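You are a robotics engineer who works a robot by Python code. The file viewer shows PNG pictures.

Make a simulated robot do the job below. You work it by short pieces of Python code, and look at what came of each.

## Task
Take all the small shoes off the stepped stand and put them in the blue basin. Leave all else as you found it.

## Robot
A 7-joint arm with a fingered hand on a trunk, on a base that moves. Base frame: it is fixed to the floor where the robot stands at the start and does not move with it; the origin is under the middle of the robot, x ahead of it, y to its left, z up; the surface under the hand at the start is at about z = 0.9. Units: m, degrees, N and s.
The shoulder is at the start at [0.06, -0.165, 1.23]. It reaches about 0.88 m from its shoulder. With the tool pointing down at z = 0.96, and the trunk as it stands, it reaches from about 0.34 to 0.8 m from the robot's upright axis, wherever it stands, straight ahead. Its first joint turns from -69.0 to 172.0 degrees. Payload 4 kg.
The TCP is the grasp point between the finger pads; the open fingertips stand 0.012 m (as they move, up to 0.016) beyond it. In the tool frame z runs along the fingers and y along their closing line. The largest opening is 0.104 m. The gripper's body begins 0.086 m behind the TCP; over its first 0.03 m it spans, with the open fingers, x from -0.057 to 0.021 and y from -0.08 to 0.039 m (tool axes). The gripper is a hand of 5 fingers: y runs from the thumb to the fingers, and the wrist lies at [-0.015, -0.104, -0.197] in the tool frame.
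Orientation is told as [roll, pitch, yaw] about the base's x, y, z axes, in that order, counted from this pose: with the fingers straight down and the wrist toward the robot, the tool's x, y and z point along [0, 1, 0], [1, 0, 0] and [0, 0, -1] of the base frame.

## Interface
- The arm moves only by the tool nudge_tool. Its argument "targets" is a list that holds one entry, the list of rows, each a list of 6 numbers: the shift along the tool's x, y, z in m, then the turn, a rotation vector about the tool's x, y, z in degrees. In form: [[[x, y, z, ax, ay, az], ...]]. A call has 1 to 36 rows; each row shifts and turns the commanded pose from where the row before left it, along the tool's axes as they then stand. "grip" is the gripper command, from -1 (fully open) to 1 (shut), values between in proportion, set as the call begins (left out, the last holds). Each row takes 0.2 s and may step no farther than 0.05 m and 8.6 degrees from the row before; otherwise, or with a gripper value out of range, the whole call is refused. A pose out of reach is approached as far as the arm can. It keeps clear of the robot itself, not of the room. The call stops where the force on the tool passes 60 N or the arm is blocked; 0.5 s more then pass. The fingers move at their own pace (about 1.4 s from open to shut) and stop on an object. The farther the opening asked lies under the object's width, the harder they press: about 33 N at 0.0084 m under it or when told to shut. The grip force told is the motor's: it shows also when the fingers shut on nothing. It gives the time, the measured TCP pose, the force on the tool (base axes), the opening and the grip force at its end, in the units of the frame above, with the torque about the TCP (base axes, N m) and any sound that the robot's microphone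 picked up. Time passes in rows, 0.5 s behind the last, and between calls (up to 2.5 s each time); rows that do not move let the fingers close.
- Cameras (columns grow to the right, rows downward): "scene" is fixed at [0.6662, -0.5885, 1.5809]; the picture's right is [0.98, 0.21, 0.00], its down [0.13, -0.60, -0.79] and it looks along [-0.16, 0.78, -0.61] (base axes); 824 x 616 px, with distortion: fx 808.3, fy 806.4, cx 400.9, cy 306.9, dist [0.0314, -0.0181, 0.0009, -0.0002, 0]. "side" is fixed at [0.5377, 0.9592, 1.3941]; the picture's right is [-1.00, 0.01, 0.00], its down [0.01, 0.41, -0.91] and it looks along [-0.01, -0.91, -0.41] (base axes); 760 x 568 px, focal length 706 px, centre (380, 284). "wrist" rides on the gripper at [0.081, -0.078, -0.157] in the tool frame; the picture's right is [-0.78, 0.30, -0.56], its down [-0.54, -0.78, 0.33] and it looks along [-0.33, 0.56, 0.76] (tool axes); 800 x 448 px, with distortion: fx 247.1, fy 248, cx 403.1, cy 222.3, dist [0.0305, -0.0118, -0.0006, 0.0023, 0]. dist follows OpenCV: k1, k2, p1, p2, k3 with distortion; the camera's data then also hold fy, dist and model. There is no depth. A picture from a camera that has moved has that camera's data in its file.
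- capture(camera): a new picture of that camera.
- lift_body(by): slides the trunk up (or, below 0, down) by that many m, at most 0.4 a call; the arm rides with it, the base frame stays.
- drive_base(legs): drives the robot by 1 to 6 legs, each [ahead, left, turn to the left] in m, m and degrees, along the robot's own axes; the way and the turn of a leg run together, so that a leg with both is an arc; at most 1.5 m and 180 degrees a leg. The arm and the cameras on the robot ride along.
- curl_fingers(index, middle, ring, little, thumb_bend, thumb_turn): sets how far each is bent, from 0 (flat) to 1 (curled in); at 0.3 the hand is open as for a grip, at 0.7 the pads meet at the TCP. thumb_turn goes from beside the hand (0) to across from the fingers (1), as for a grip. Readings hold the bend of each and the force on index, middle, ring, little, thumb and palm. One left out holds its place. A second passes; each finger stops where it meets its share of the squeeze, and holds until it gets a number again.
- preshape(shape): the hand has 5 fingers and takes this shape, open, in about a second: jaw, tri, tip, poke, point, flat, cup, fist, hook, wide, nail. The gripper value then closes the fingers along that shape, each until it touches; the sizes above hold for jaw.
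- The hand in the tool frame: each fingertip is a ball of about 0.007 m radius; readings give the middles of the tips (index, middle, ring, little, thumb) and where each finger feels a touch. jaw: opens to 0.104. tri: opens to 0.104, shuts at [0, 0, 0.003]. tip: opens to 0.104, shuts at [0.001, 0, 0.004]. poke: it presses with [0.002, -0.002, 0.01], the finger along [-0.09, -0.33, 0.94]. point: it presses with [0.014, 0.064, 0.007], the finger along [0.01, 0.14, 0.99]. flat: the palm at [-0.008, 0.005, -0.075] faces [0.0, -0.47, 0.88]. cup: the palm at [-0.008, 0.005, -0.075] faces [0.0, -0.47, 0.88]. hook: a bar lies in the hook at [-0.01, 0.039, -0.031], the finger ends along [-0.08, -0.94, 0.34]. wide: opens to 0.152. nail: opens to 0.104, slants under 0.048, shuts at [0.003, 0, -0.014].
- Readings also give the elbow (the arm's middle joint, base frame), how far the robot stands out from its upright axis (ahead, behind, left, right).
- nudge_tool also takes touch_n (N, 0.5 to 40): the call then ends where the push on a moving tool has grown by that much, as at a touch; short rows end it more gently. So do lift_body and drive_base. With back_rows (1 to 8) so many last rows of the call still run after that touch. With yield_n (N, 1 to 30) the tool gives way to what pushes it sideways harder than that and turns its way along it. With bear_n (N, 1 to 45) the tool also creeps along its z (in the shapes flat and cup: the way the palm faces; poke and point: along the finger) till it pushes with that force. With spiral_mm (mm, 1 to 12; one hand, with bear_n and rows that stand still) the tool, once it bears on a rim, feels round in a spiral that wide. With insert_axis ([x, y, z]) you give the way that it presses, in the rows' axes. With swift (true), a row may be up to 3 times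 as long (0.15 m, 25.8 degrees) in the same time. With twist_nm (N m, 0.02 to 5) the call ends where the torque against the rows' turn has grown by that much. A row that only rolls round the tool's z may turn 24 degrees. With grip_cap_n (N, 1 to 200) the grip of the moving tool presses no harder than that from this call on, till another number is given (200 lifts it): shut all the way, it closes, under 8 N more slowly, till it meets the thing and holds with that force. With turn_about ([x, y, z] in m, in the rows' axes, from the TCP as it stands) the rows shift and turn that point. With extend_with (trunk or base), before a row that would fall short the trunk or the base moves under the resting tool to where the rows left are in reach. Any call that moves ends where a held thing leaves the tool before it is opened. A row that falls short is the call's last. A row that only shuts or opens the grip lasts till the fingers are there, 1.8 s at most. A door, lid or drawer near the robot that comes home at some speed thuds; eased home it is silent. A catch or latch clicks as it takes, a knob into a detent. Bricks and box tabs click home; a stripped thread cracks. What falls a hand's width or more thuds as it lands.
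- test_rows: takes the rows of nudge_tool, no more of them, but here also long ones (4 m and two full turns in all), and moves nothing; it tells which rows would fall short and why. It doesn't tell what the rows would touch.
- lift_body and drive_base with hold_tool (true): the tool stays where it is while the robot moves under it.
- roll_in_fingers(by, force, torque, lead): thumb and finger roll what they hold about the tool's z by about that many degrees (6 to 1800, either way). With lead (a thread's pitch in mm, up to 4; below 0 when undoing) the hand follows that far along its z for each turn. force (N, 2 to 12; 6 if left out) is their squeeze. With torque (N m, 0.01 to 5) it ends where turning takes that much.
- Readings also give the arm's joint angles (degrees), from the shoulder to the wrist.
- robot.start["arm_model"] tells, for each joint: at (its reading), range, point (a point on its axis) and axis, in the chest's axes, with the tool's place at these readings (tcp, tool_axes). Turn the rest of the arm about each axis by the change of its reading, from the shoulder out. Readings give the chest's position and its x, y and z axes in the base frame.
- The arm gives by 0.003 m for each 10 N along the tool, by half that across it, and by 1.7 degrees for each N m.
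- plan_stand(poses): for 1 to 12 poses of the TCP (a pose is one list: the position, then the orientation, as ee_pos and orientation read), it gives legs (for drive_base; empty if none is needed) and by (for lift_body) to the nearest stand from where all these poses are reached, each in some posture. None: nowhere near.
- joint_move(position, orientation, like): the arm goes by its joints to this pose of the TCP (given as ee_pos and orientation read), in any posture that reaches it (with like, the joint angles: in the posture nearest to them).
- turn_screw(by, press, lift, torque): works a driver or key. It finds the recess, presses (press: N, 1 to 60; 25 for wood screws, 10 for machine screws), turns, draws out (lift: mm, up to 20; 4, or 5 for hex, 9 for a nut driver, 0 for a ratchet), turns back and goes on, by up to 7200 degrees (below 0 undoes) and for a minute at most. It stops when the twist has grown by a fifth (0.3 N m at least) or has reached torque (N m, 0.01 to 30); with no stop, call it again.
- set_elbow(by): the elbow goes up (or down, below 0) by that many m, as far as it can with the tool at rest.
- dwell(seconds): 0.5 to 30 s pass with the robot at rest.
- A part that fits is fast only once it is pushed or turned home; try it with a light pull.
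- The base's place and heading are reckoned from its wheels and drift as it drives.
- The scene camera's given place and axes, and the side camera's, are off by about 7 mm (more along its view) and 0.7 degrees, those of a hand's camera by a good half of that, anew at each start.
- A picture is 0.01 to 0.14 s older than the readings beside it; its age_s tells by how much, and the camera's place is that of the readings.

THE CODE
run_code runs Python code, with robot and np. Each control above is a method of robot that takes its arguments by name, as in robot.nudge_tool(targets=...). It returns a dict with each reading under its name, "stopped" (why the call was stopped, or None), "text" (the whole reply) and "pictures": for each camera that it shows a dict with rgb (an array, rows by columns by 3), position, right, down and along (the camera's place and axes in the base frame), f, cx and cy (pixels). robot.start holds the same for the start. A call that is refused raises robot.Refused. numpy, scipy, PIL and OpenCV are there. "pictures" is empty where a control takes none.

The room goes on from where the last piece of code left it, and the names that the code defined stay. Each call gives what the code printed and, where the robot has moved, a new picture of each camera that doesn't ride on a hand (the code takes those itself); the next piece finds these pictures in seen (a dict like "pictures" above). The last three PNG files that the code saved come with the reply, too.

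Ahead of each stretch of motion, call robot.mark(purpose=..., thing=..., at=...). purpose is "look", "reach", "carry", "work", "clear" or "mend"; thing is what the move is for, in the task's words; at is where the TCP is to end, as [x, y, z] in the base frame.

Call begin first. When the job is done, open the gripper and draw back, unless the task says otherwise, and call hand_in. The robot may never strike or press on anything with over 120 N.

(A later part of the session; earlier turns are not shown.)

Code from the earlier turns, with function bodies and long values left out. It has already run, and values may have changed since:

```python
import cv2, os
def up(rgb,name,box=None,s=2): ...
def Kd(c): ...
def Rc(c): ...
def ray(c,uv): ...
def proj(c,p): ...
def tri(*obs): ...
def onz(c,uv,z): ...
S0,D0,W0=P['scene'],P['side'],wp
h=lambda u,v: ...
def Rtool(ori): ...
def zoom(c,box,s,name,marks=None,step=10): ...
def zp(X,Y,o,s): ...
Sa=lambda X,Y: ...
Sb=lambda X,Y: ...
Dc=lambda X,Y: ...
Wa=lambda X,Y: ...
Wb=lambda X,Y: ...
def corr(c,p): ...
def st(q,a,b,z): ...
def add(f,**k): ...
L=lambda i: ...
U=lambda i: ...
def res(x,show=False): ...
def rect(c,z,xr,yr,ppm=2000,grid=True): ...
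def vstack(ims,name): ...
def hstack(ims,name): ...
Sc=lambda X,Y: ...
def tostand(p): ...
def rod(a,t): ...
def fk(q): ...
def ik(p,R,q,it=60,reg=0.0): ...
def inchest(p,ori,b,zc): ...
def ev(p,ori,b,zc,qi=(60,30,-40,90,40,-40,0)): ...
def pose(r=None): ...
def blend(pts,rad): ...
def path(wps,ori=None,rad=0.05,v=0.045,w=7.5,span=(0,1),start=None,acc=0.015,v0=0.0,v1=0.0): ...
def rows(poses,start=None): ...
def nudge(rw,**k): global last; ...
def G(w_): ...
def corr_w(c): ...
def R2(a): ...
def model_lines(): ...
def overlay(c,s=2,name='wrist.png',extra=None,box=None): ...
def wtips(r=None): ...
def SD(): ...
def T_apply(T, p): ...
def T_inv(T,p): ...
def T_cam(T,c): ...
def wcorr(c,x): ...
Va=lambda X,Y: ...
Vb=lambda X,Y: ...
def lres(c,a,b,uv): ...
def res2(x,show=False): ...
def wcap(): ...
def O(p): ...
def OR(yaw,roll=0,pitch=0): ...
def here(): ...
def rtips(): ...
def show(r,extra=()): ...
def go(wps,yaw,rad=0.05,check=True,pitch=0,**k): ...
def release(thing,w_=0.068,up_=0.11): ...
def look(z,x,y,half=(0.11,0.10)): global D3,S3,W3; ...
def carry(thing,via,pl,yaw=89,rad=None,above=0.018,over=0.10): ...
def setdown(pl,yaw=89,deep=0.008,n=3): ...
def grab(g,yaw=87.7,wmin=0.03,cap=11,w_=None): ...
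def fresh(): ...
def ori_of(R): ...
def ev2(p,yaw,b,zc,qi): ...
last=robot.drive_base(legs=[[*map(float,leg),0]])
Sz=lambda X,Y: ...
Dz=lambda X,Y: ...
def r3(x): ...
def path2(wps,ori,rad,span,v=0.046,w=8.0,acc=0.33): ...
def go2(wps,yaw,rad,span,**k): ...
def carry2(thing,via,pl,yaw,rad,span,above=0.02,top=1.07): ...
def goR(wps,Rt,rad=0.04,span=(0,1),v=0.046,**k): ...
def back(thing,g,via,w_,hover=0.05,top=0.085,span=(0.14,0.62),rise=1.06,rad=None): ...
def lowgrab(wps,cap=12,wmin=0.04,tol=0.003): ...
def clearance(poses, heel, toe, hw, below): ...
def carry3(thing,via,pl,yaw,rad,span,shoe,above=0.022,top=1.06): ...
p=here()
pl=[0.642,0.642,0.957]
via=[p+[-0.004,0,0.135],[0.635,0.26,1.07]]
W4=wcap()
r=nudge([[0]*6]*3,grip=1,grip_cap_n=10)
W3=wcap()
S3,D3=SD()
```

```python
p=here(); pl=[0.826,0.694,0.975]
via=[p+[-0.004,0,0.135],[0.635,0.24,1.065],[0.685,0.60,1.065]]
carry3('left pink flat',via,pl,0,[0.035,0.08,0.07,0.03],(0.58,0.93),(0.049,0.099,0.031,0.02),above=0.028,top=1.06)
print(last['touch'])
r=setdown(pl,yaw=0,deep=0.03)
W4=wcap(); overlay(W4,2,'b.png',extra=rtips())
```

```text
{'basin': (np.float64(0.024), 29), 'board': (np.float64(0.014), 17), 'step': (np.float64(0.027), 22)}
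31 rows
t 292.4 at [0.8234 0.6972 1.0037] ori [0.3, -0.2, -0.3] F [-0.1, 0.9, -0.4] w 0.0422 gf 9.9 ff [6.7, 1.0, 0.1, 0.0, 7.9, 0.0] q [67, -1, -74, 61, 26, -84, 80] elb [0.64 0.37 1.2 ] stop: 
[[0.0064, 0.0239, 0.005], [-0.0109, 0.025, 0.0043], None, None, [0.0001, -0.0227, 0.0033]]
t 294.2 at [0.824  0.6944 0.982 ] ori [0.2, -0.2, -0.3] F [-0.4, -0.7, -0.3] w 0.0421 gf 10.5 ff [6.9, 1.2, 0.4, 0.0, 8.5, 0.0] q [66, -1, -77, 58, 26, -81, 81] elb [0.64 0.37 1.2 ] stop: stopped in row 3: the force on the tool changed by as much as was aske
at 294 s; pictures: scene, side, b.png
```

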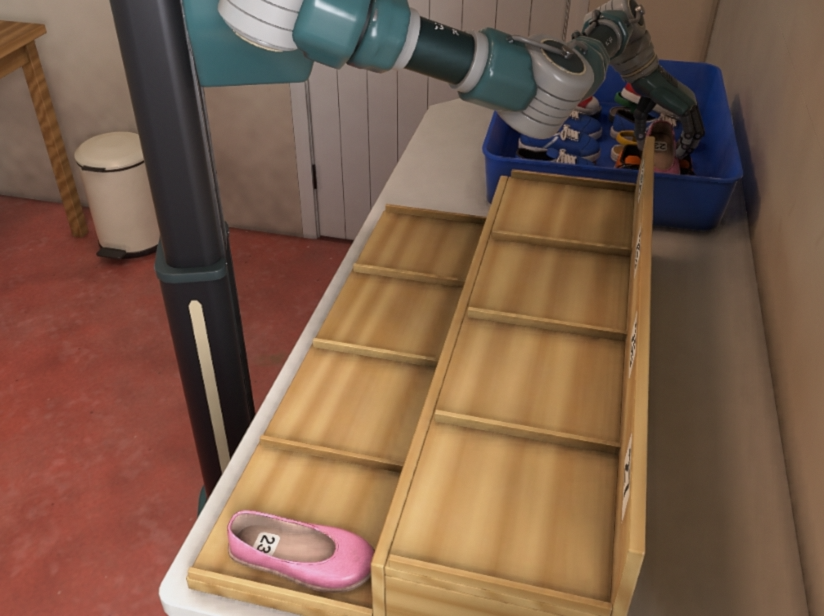

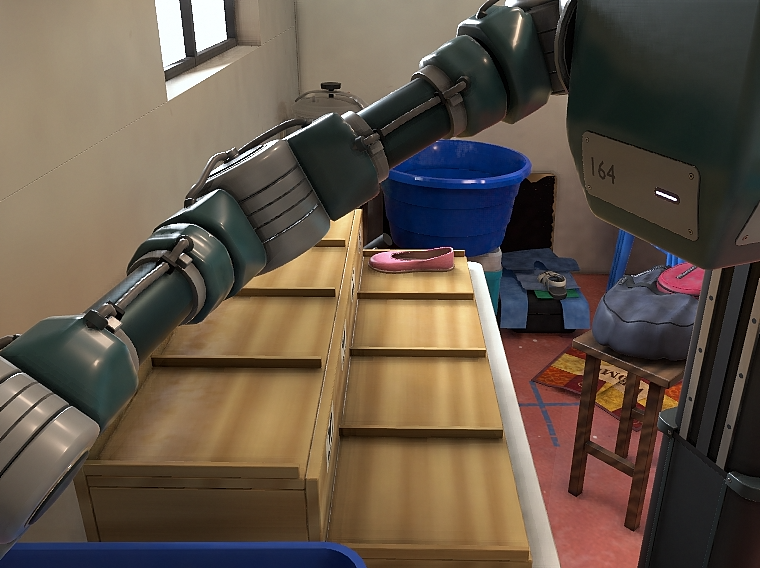

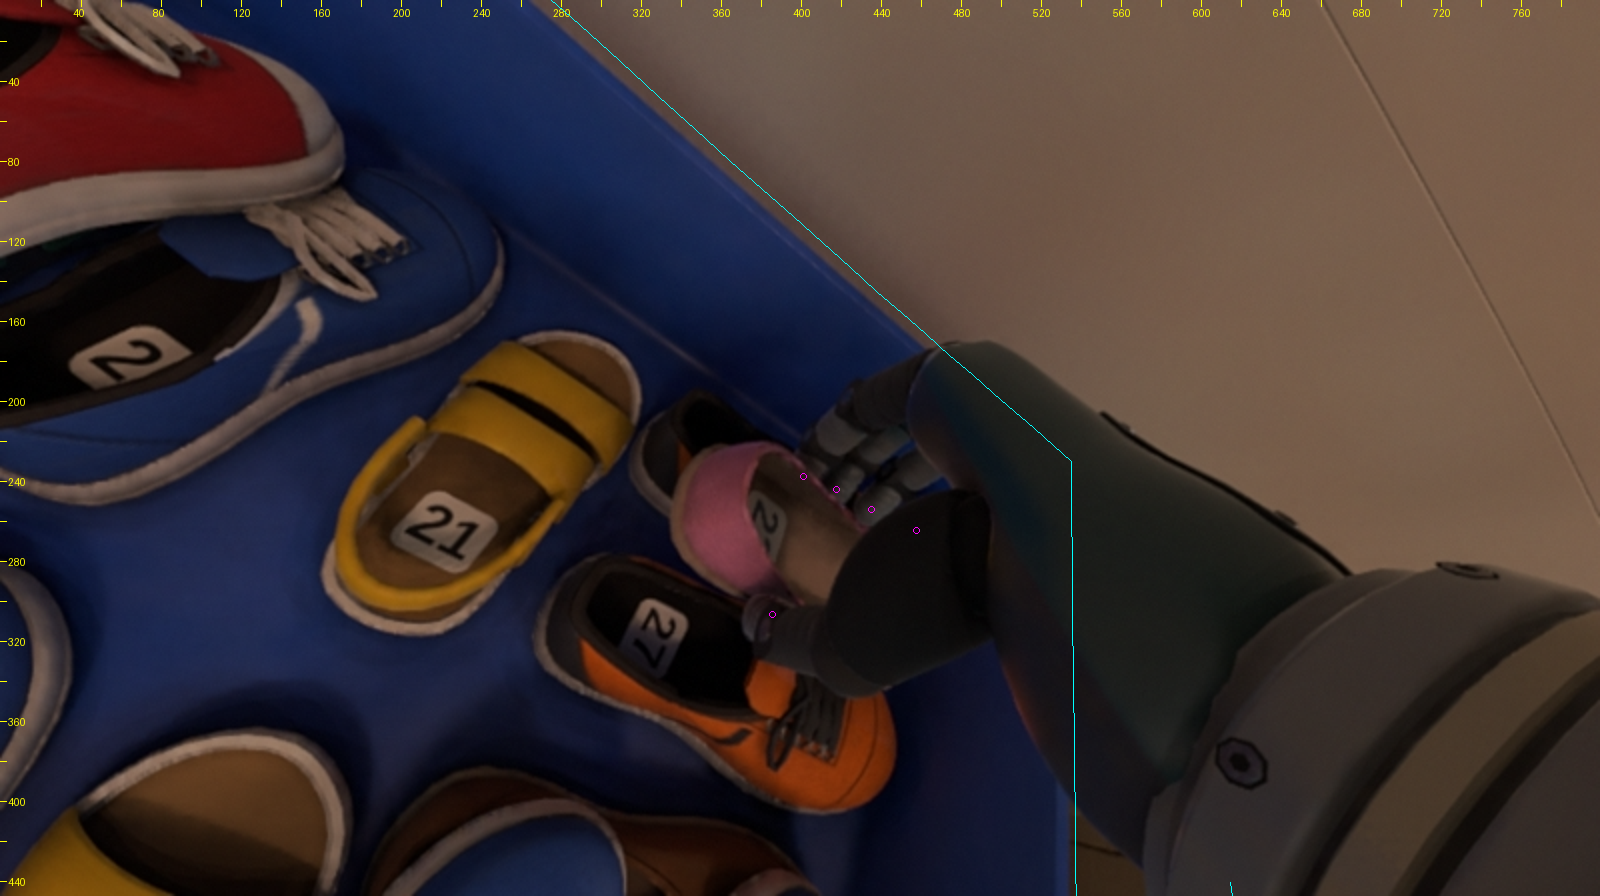

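```python
release('left pink flat',0.062,0.09)
back('right pink flat',[0.453,-0.149,0.9315],[[0.69,0.58,1.075],[0.635,0.24,1.065]],0.060,hover=0.045,top=0.125,span=(0.07,0.48),rise=1.07)
look(0.926,0.47,-0.15); zoom(S3,(460,20,780,240),4,'c.png')
```

```text
t 295.6 at [0.8243 0.6942 0.9815] ori [0.2, -0.1, -0.3] F [0.4, 0.3, 0.2] w 0.0628 gf 0.0 ff [0.0, 0.1, 0.1, 0.0, 0.1, 0.1] q [66, -1, -77, 58, 26, -81, 81] elb [0.64 0.37 1.2 ] stop: 
30 rows
t 302.1 at [ 0.4475 -0.1486  0.9817] ori [0.1, -0.1, 86.9] F [-1.0, -0.4, 0.9] w 0.0606 gf 0.0 ff [0.0, 0.0, 0.0, 0.0, 0.0, 0.1] q [77, 130, -119, 83, 138, -77, -135] elb [ 0.25 -0.09  1.37] stop:
at 302 s; pictures: scene, side, wrist.png, c.png
```

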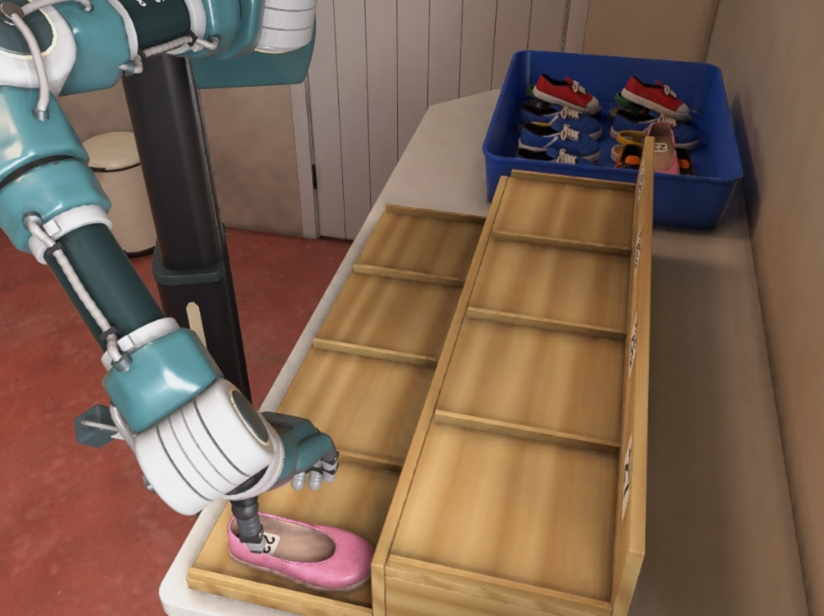

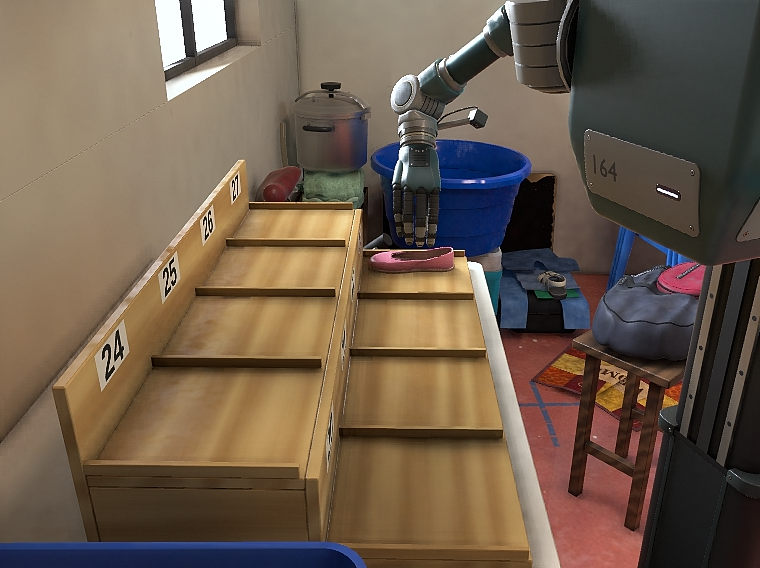

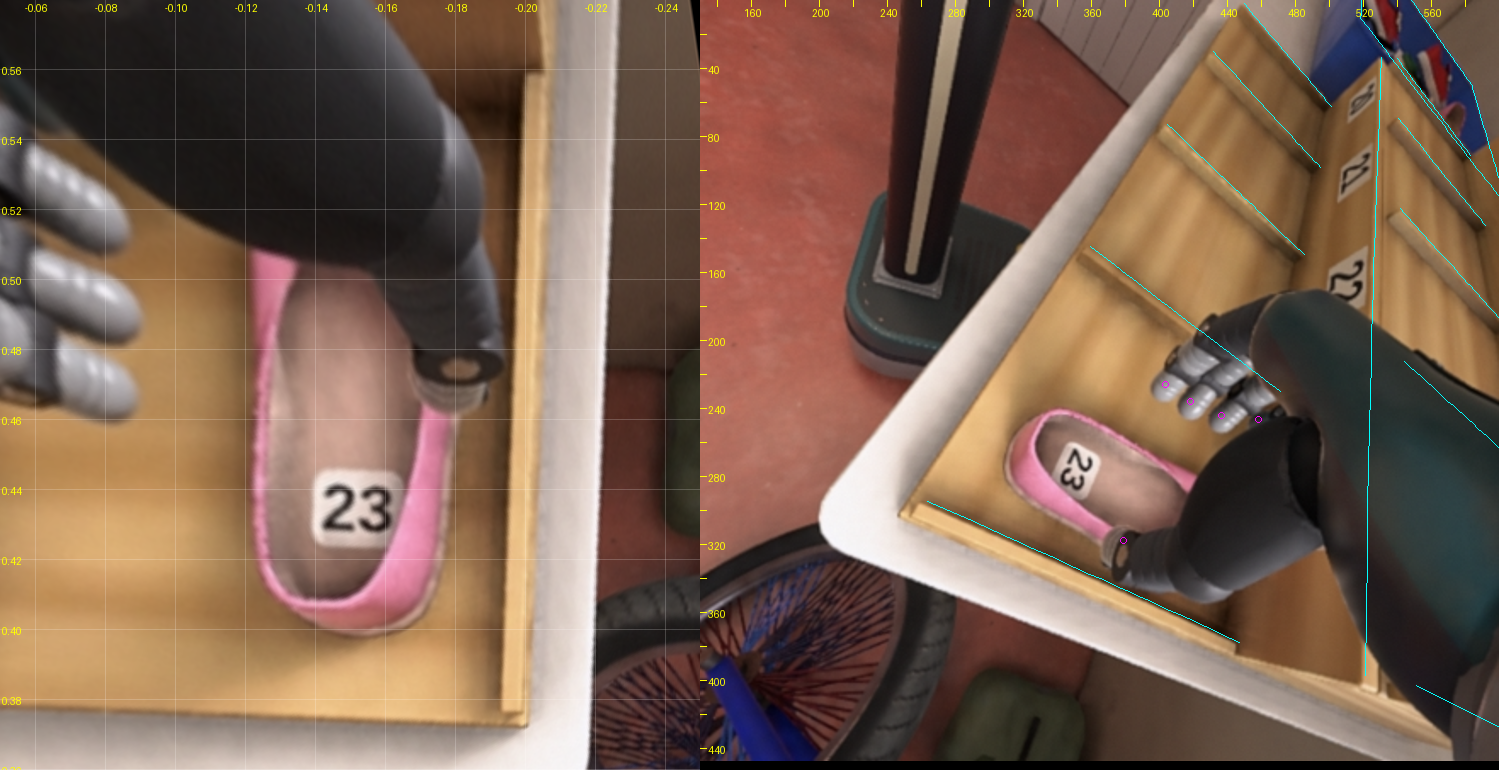

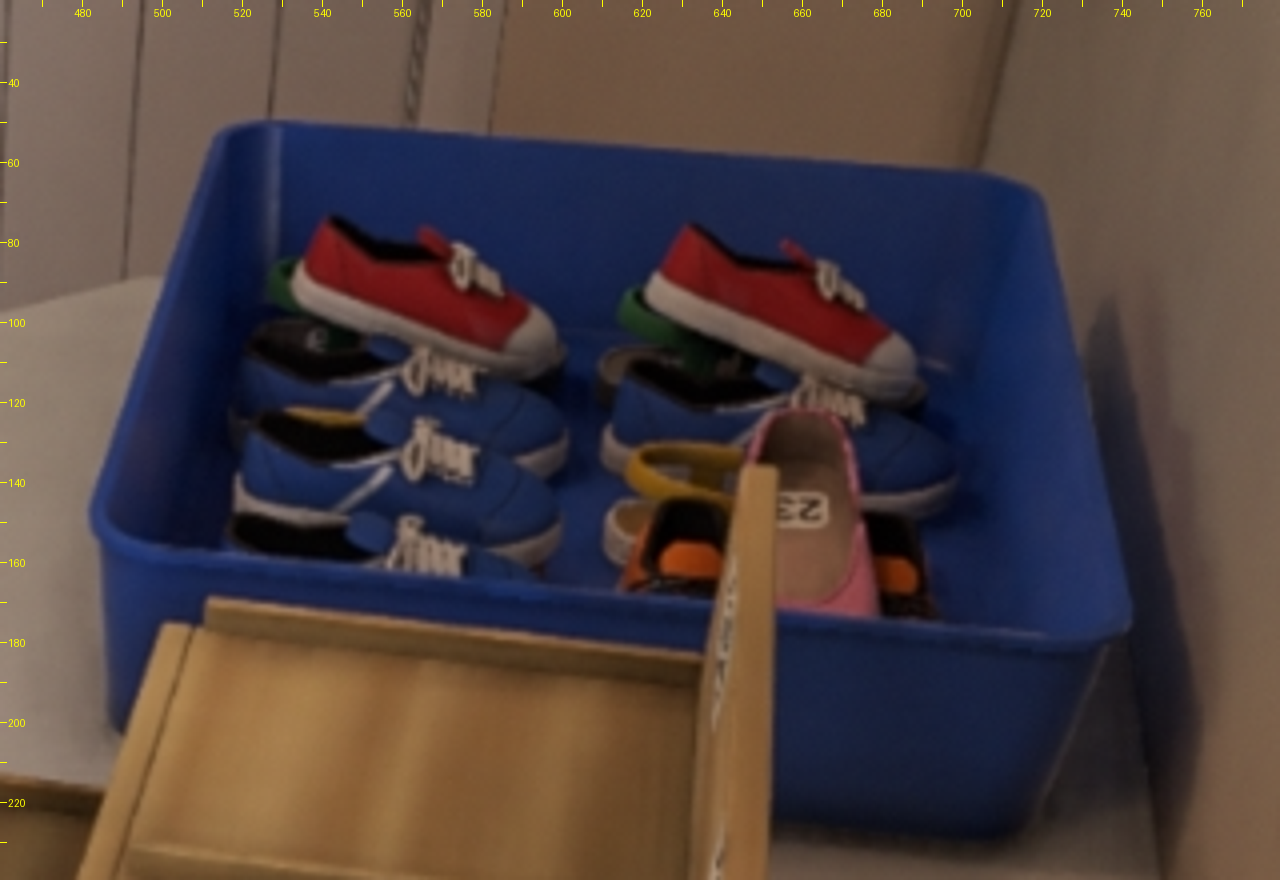

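```python
r=go([[0.453,-0.150,0.9312]],87.7,v=0.015,touch_n=4,check=False)
assert here()[2]<0.935
r=nudge([[0]*6]*3,grip=1,grip_cap_n=11); print(r['touch'],r['mean force'])
p=here(); pl=[0.640,0.797,0.965]
via=[p+[-0.004,0.002,0.145],[0.635,0.24,1.075]]
carry3('right pink flat',via,pl,89,[0.035,0.08,0.035],(0.3,0.9),(0.054,0.094,0.031,0.03),above=0.035,top=1.075)
print(last['touch'])
r=setdown(pl,deep=0.02)
W4=wcap(); overlay(W4,2,'b.png',extra=rtips())
```

```text
t 304.9 at [ 0.4542 -0.1507  0.9352] ori [-0.1, 0.4, 86.9] F [0.2, 3.4, 2.4] w 0.0588 gf 0.0 ff [0.0, 0.0, 0.0, 0.1, 3.7, 0.1] q [84, 125, -128, 78, 138, -73, -138] elb [ 0.27 -0.09  1.34] stop: stopped in row 4: the force on the tool changed by as much as was aske
Traceback (most recent call last):
  File "code52", line 3, in <module>
    assert here()[2]<0.935
           ^^^^^^^^^^^^^^^
AssertionError
at 305 s; pictures: scene, side
```

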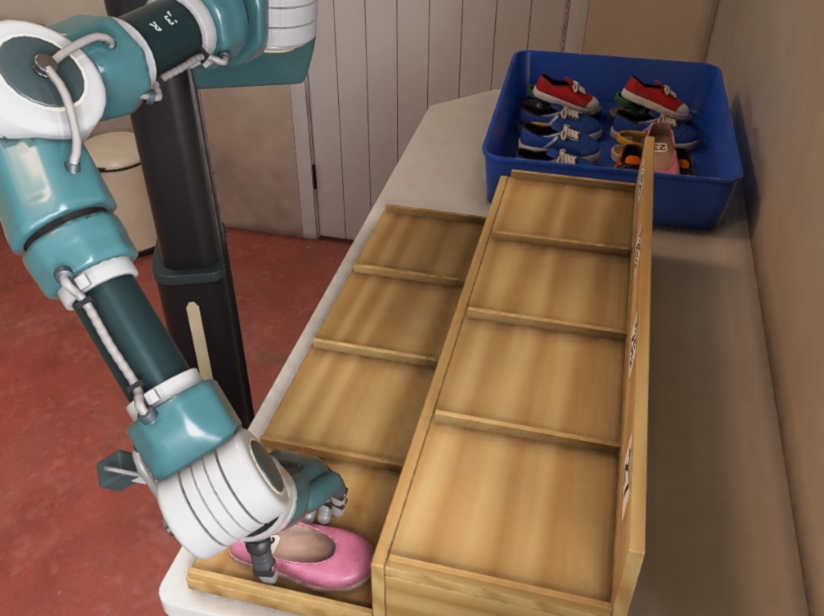

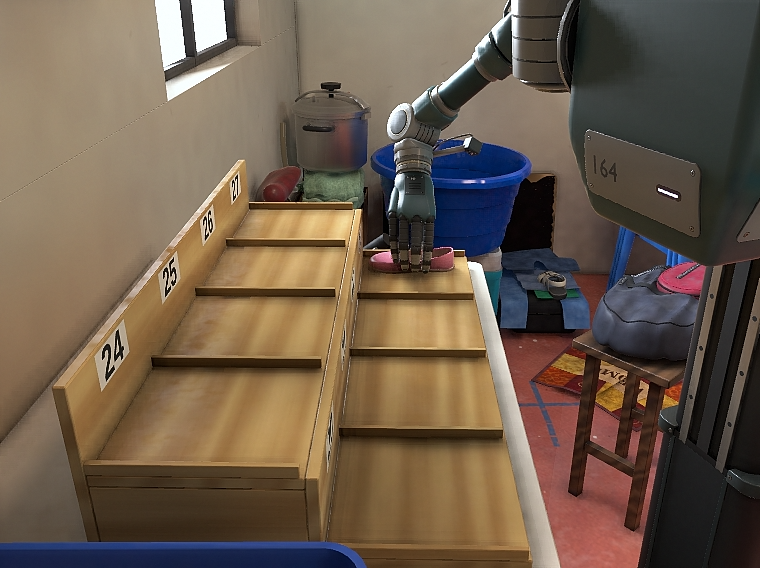

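```python
r=go([[0.454,-0.1455,0.9312]],87.7,v=0.004,touch_n=5,check=False)
assert here()[2]<0.934
r=nudge([[0]*6]*3,grip=1,grip_cap_n=11); print(r['touch'],r['mean force'])
assert r['grip_width']>0.04
p=here(); pl=[0.640,0.797,0.965]
via=[p+[-0.004,0.002,0.145],[0.635,0.24,1.075]]
carry3('right pink flat',via,pl,89,[0.035,0.08,0.035],(0.3,0.9),(0.054,0.094,0.031,0.03),above=0.035,top=1.075)
print(last['touch'])
r=setdown(pl,deep=0.02)
W4=wcap(); overlay(W4,2,'b.png',extra=rtips())
```

```text
t 305.8 at [ 0.4543 -0.1456  0.9317] ori [-0.1, -0.1, 87.4] F [-0.7, 2.1, 1.0] w 0.0612 gf 0.0 ff [0.0, 0.1, 0.0, 0.1, 2.2, 0.1] q [84, 125, -129, 78, 137, -73, -138] elb [ 0.27 -0.1   1.34] stop: 
t 307.5 at [ 0.4532 -0.1454  0.9309] ori [-0.2, -0.4, 87.5] F [-0.5, -0.7, 1.2] w 0.0424 gf 10.2 ff [4.0, 3.4, 0.2, 0.0, 7.8, 0.0] q [84, 125, -129, 78, 137, -73, -138] elb [ 0.27 -0.1   1.34] stop: 
[[0.0061, 0.0187, 0.0036], [-0.011, 0.0227, 0.0091], None, None, [0.0004, -0.0289, 0.0043]] [-0.04, 0.34, 0.42]
{'basin': (np.float64(0.031), 26), 'board': (np.float64(0.041), 14), 'step': (np.float64(0.027), 19)}
29 rows
t 313.7 at [0.6432 0.7982 0.9932] ori [0.5, 0.3, 88.1] F [0.2, -0.1, 0.2] w 0.0403 gf 10.8 ff [6.3, 3.6, 0.5, 0.1, 10.0, 0.0] q [69, -2, -85, 68, 68, -51, 1] elb [0.64 0.37 1.22] stop: 
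[[0.0056, 0.0187, 0.0037], [-0.013, 0.0216, 0.0072], [-0.0265, 0.0218, 0.0013], None, [-0.0001, -0.0288, 0.0035]]
t 316.0 at [0.6398 0.799  0.9608] ori [0.0, 0.0, 88.5] F [-0.3, -0.6, -0.4] w 0.0394 gf 10.9 ff [5.6, 4.7, 0.6, 0.0, 10.1, 0.0] q [66, -2, -86, 66, 66, -48, -1] elb [0.63 0.37 1.2 ] stop: stopped in row 5: the force on the tool changed by as much as was aske
at 316 s; pictures: scene, side, b.png
```

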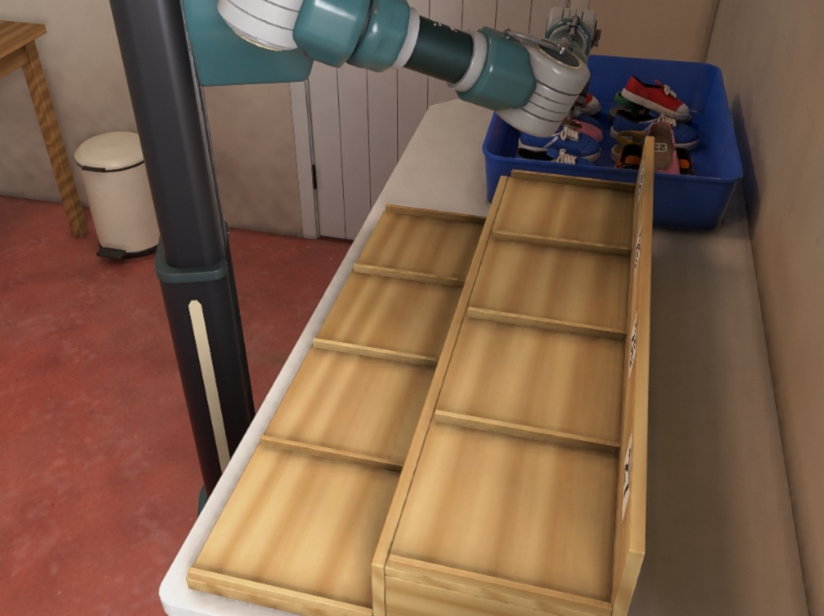

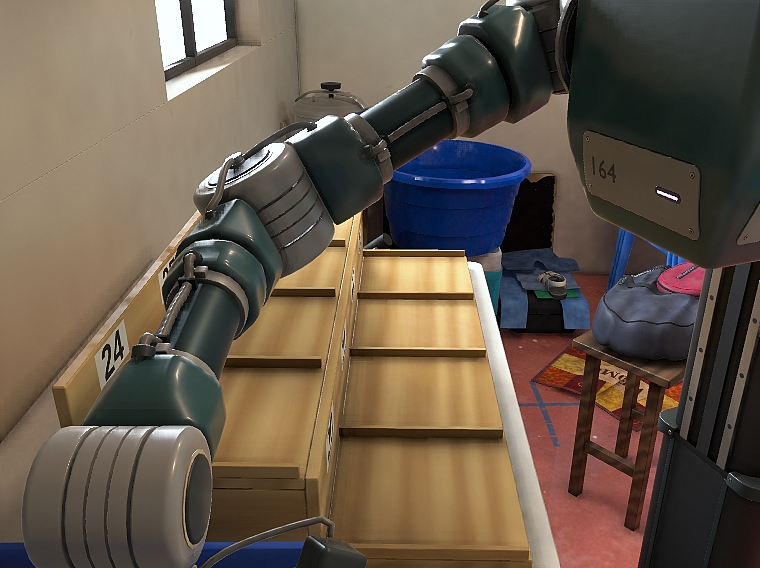

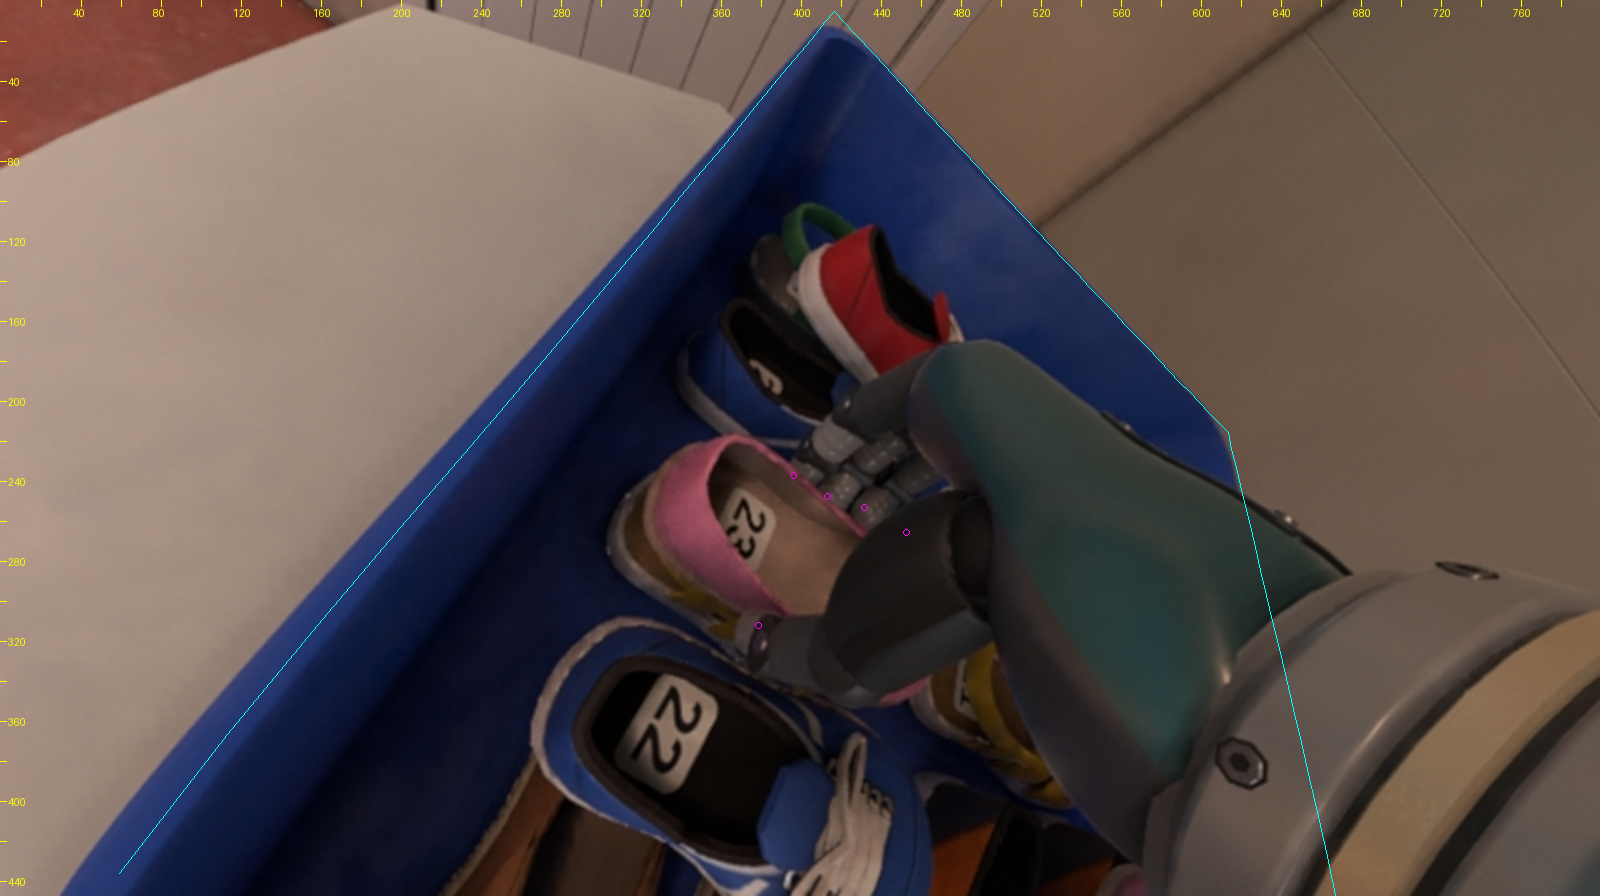

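```python
robot.mark(purpose='clear',thing='right pink flat and the blue basin',at=O([0.60,0.55,1.20]).tolist())
nudge([[0]*6],grip=G(0.058))
p=here()
go([p+[0,0,0.075]],89,check=False)
go([p+[0,-0.02,0.17],[0.60,0.55,1.20]],80,rad=0.08,grip=-1)
W5=wcap(); S5,D5=SD()
im=np.clip((W5['rgb']/255.)**0.7*255,0,255).astype(np.uint8); zoom(im,(220,0,600,330),4,'a.png')
zoom(S5,(460,20,780,240),4,'c.png')
```

```text
t 317.2 at [0.6398 0.7992 0.9609] ori [-0.1, 0.1, 88.5] F [-0.7, 0.1, -0.1] w 0.0603 gf 0.0 ff [0.1, 0.0, 0.0, 0.1, 0.1, 0.1] q [66, -2, -86, 66, 66, -48, -1] elb [0.64 0.37 1.2 ] stop: 
t 318.8 at [0.6413 0.7967 1.0353] ori [-0.1, 0.1, 88.5] F [-0.6, -0.7, 0.8] w 0.0588 gf 0.1 ff [0.1, 0.0, 0.0, 0.0, 0.0, 0.0] q [72, 0, -82, 72, 68, -55, 3] elb [0.65 0.37 1.23] stop: 
t 321.8 at [0.6009 0.551  1.2004] ori [0.0, 0.0, 79.9] F [0.8, -0.3, 0.8] w 0.0954 gf 0.0 ff [0.1, 0.0, 0.1, 0.0, 0.0, 0.1] q [82, 38, -69, 127, 78, -74, 28] elb [0.68 0.14 1.31] stop:
at 322 s; pictures: scene, side, a.png, c.png
```

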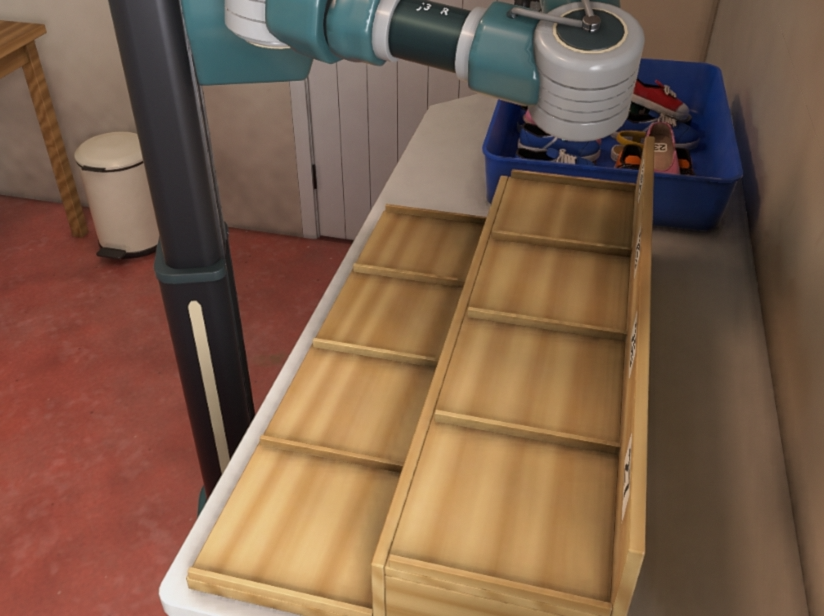

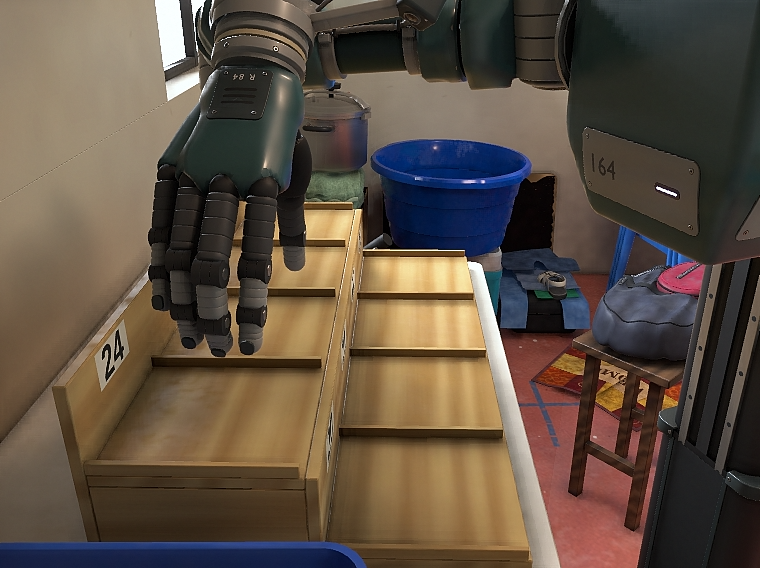

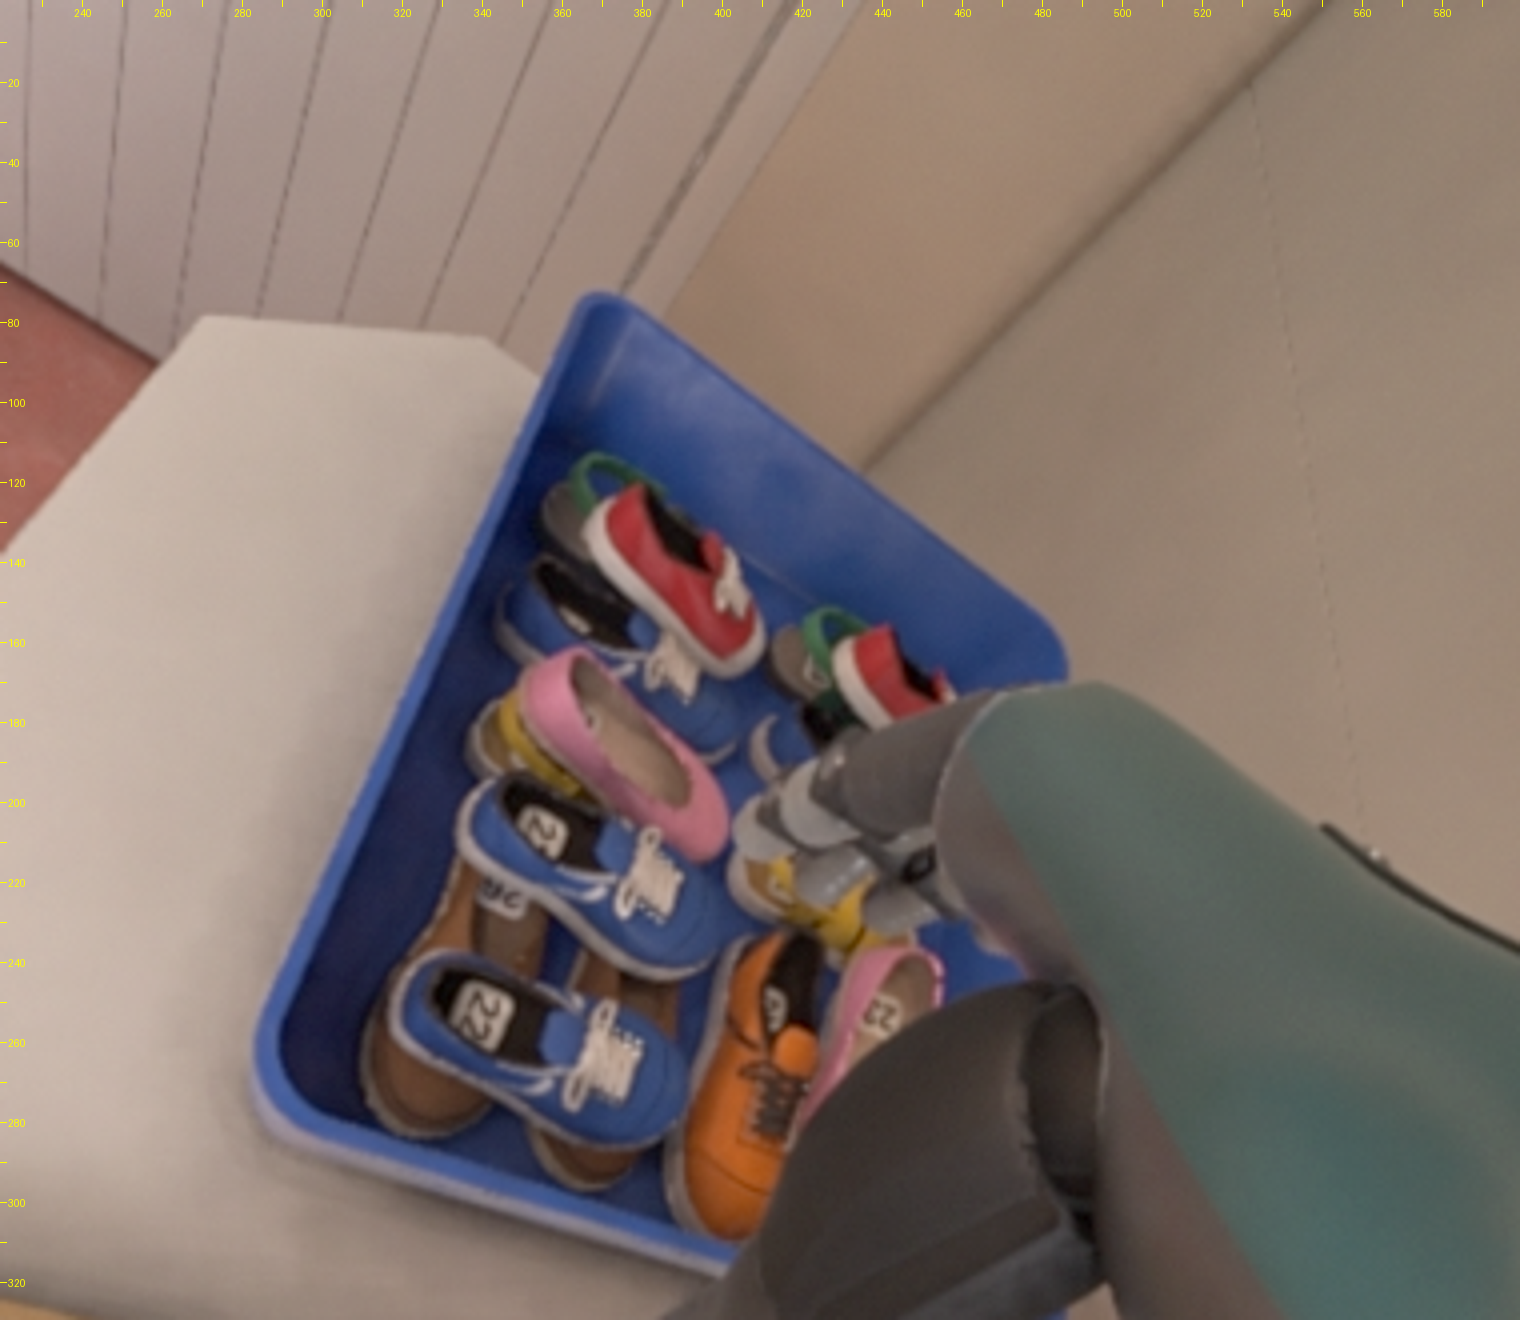

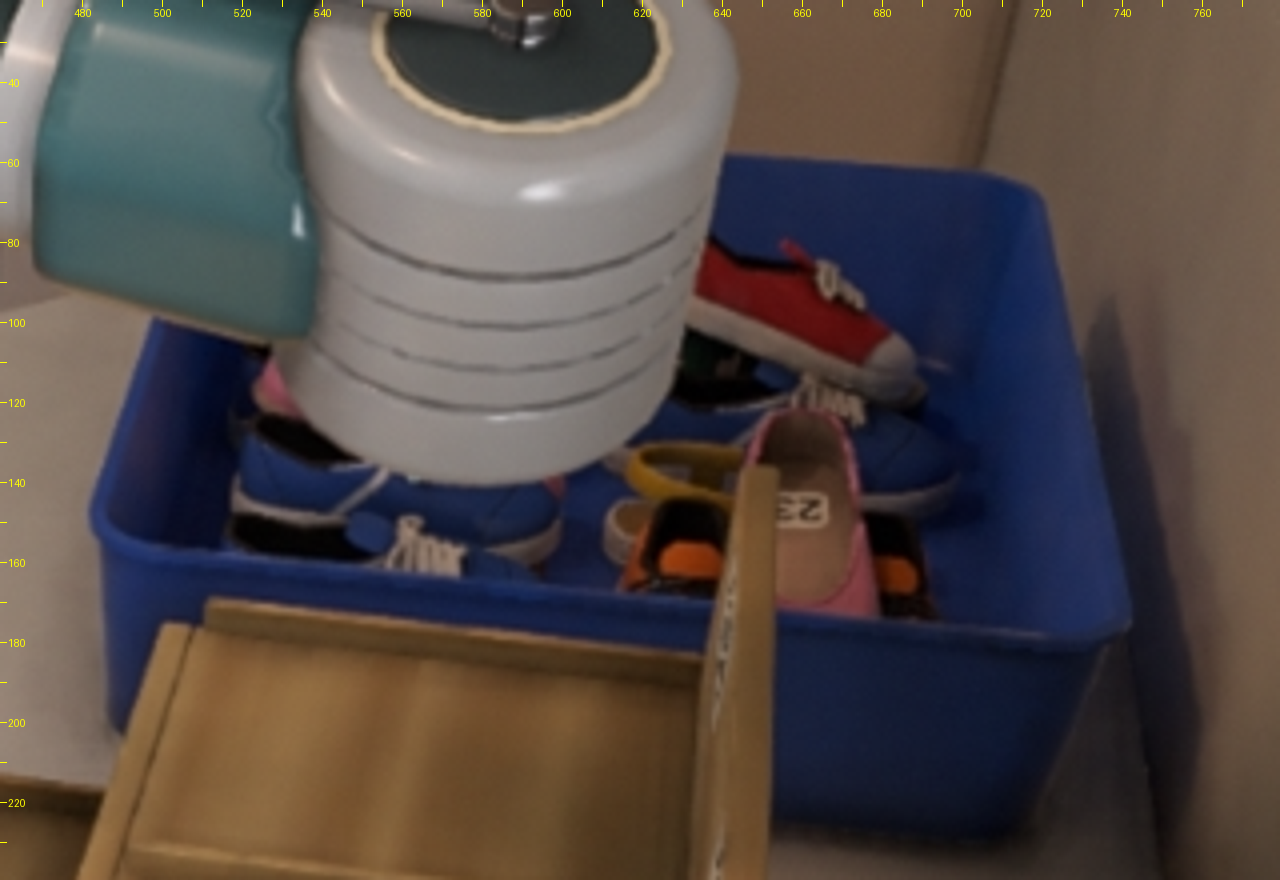

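```python
A=lambda X,Y:zp(X,Y,(220,0),4); B=lambda X,Y:zp(X,Y,(460,20),4)
print('pink heel top',tri((W5,A(932,958)),(S5,B(806,410))))
print('pink label',tri((W5,A(880,1015)),(S5,B(800,510))))
print('red far tongue',tri((W5,A(942,675)),(S5,B(787,243))))
print('b22 near tongue',tri((W5,A(555,1040)),(S5,B(366,530))))
S6,D6=SD()
def shift(box):
    a=cv2.cvtColor(S0['rgb'],cv2.COLOR_RGB2GRAY)[box[1]:box[3],box[0]:box[2]].astype(np.float32); b=cv2.cvtColor(S6['rgb'],cv2.COLOR_RGB2GRAY)[box[1]:box[3],box[0]:box[2]].astype(np.float32)
    return np.round(cv2.phaseCorrelate(a,b)[0],2)
print('basin',shift((690,45,760,200)),'stand near corner',shift((170,550,225,610)),'board end',shift((615,530,670,610)))
```

```text
pink heel top (array([0.8241, 0.7266, 1.0117]), [np.float64(0.0012568906351438079), np.float64(0.0012568906351440898)])
pink label (array([0.8265, 0.7057, 0.975 ]), [np.float64(0.0008165077943751045), np.float64(0.0008165077943750828)])
red far tongue (array([0.823 , 0.9233, 1.0055]), [np.float64(0.00018796151771144018), np.float64(0.00018796151771165124)])
b22 near tongue (array([0.6508, 0.6255, 0.9863]), [np.float64(0.0016879006100202125), np.float64(0.001687900610020241)])
basin [0.03 0.05] stand near corner [ 0.01 -0.01] board end [-0.02  0.08]
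at 325 s; pictures: none, as the robot has not moved
```

Request:
hand_in()

```text
Handed in.
```

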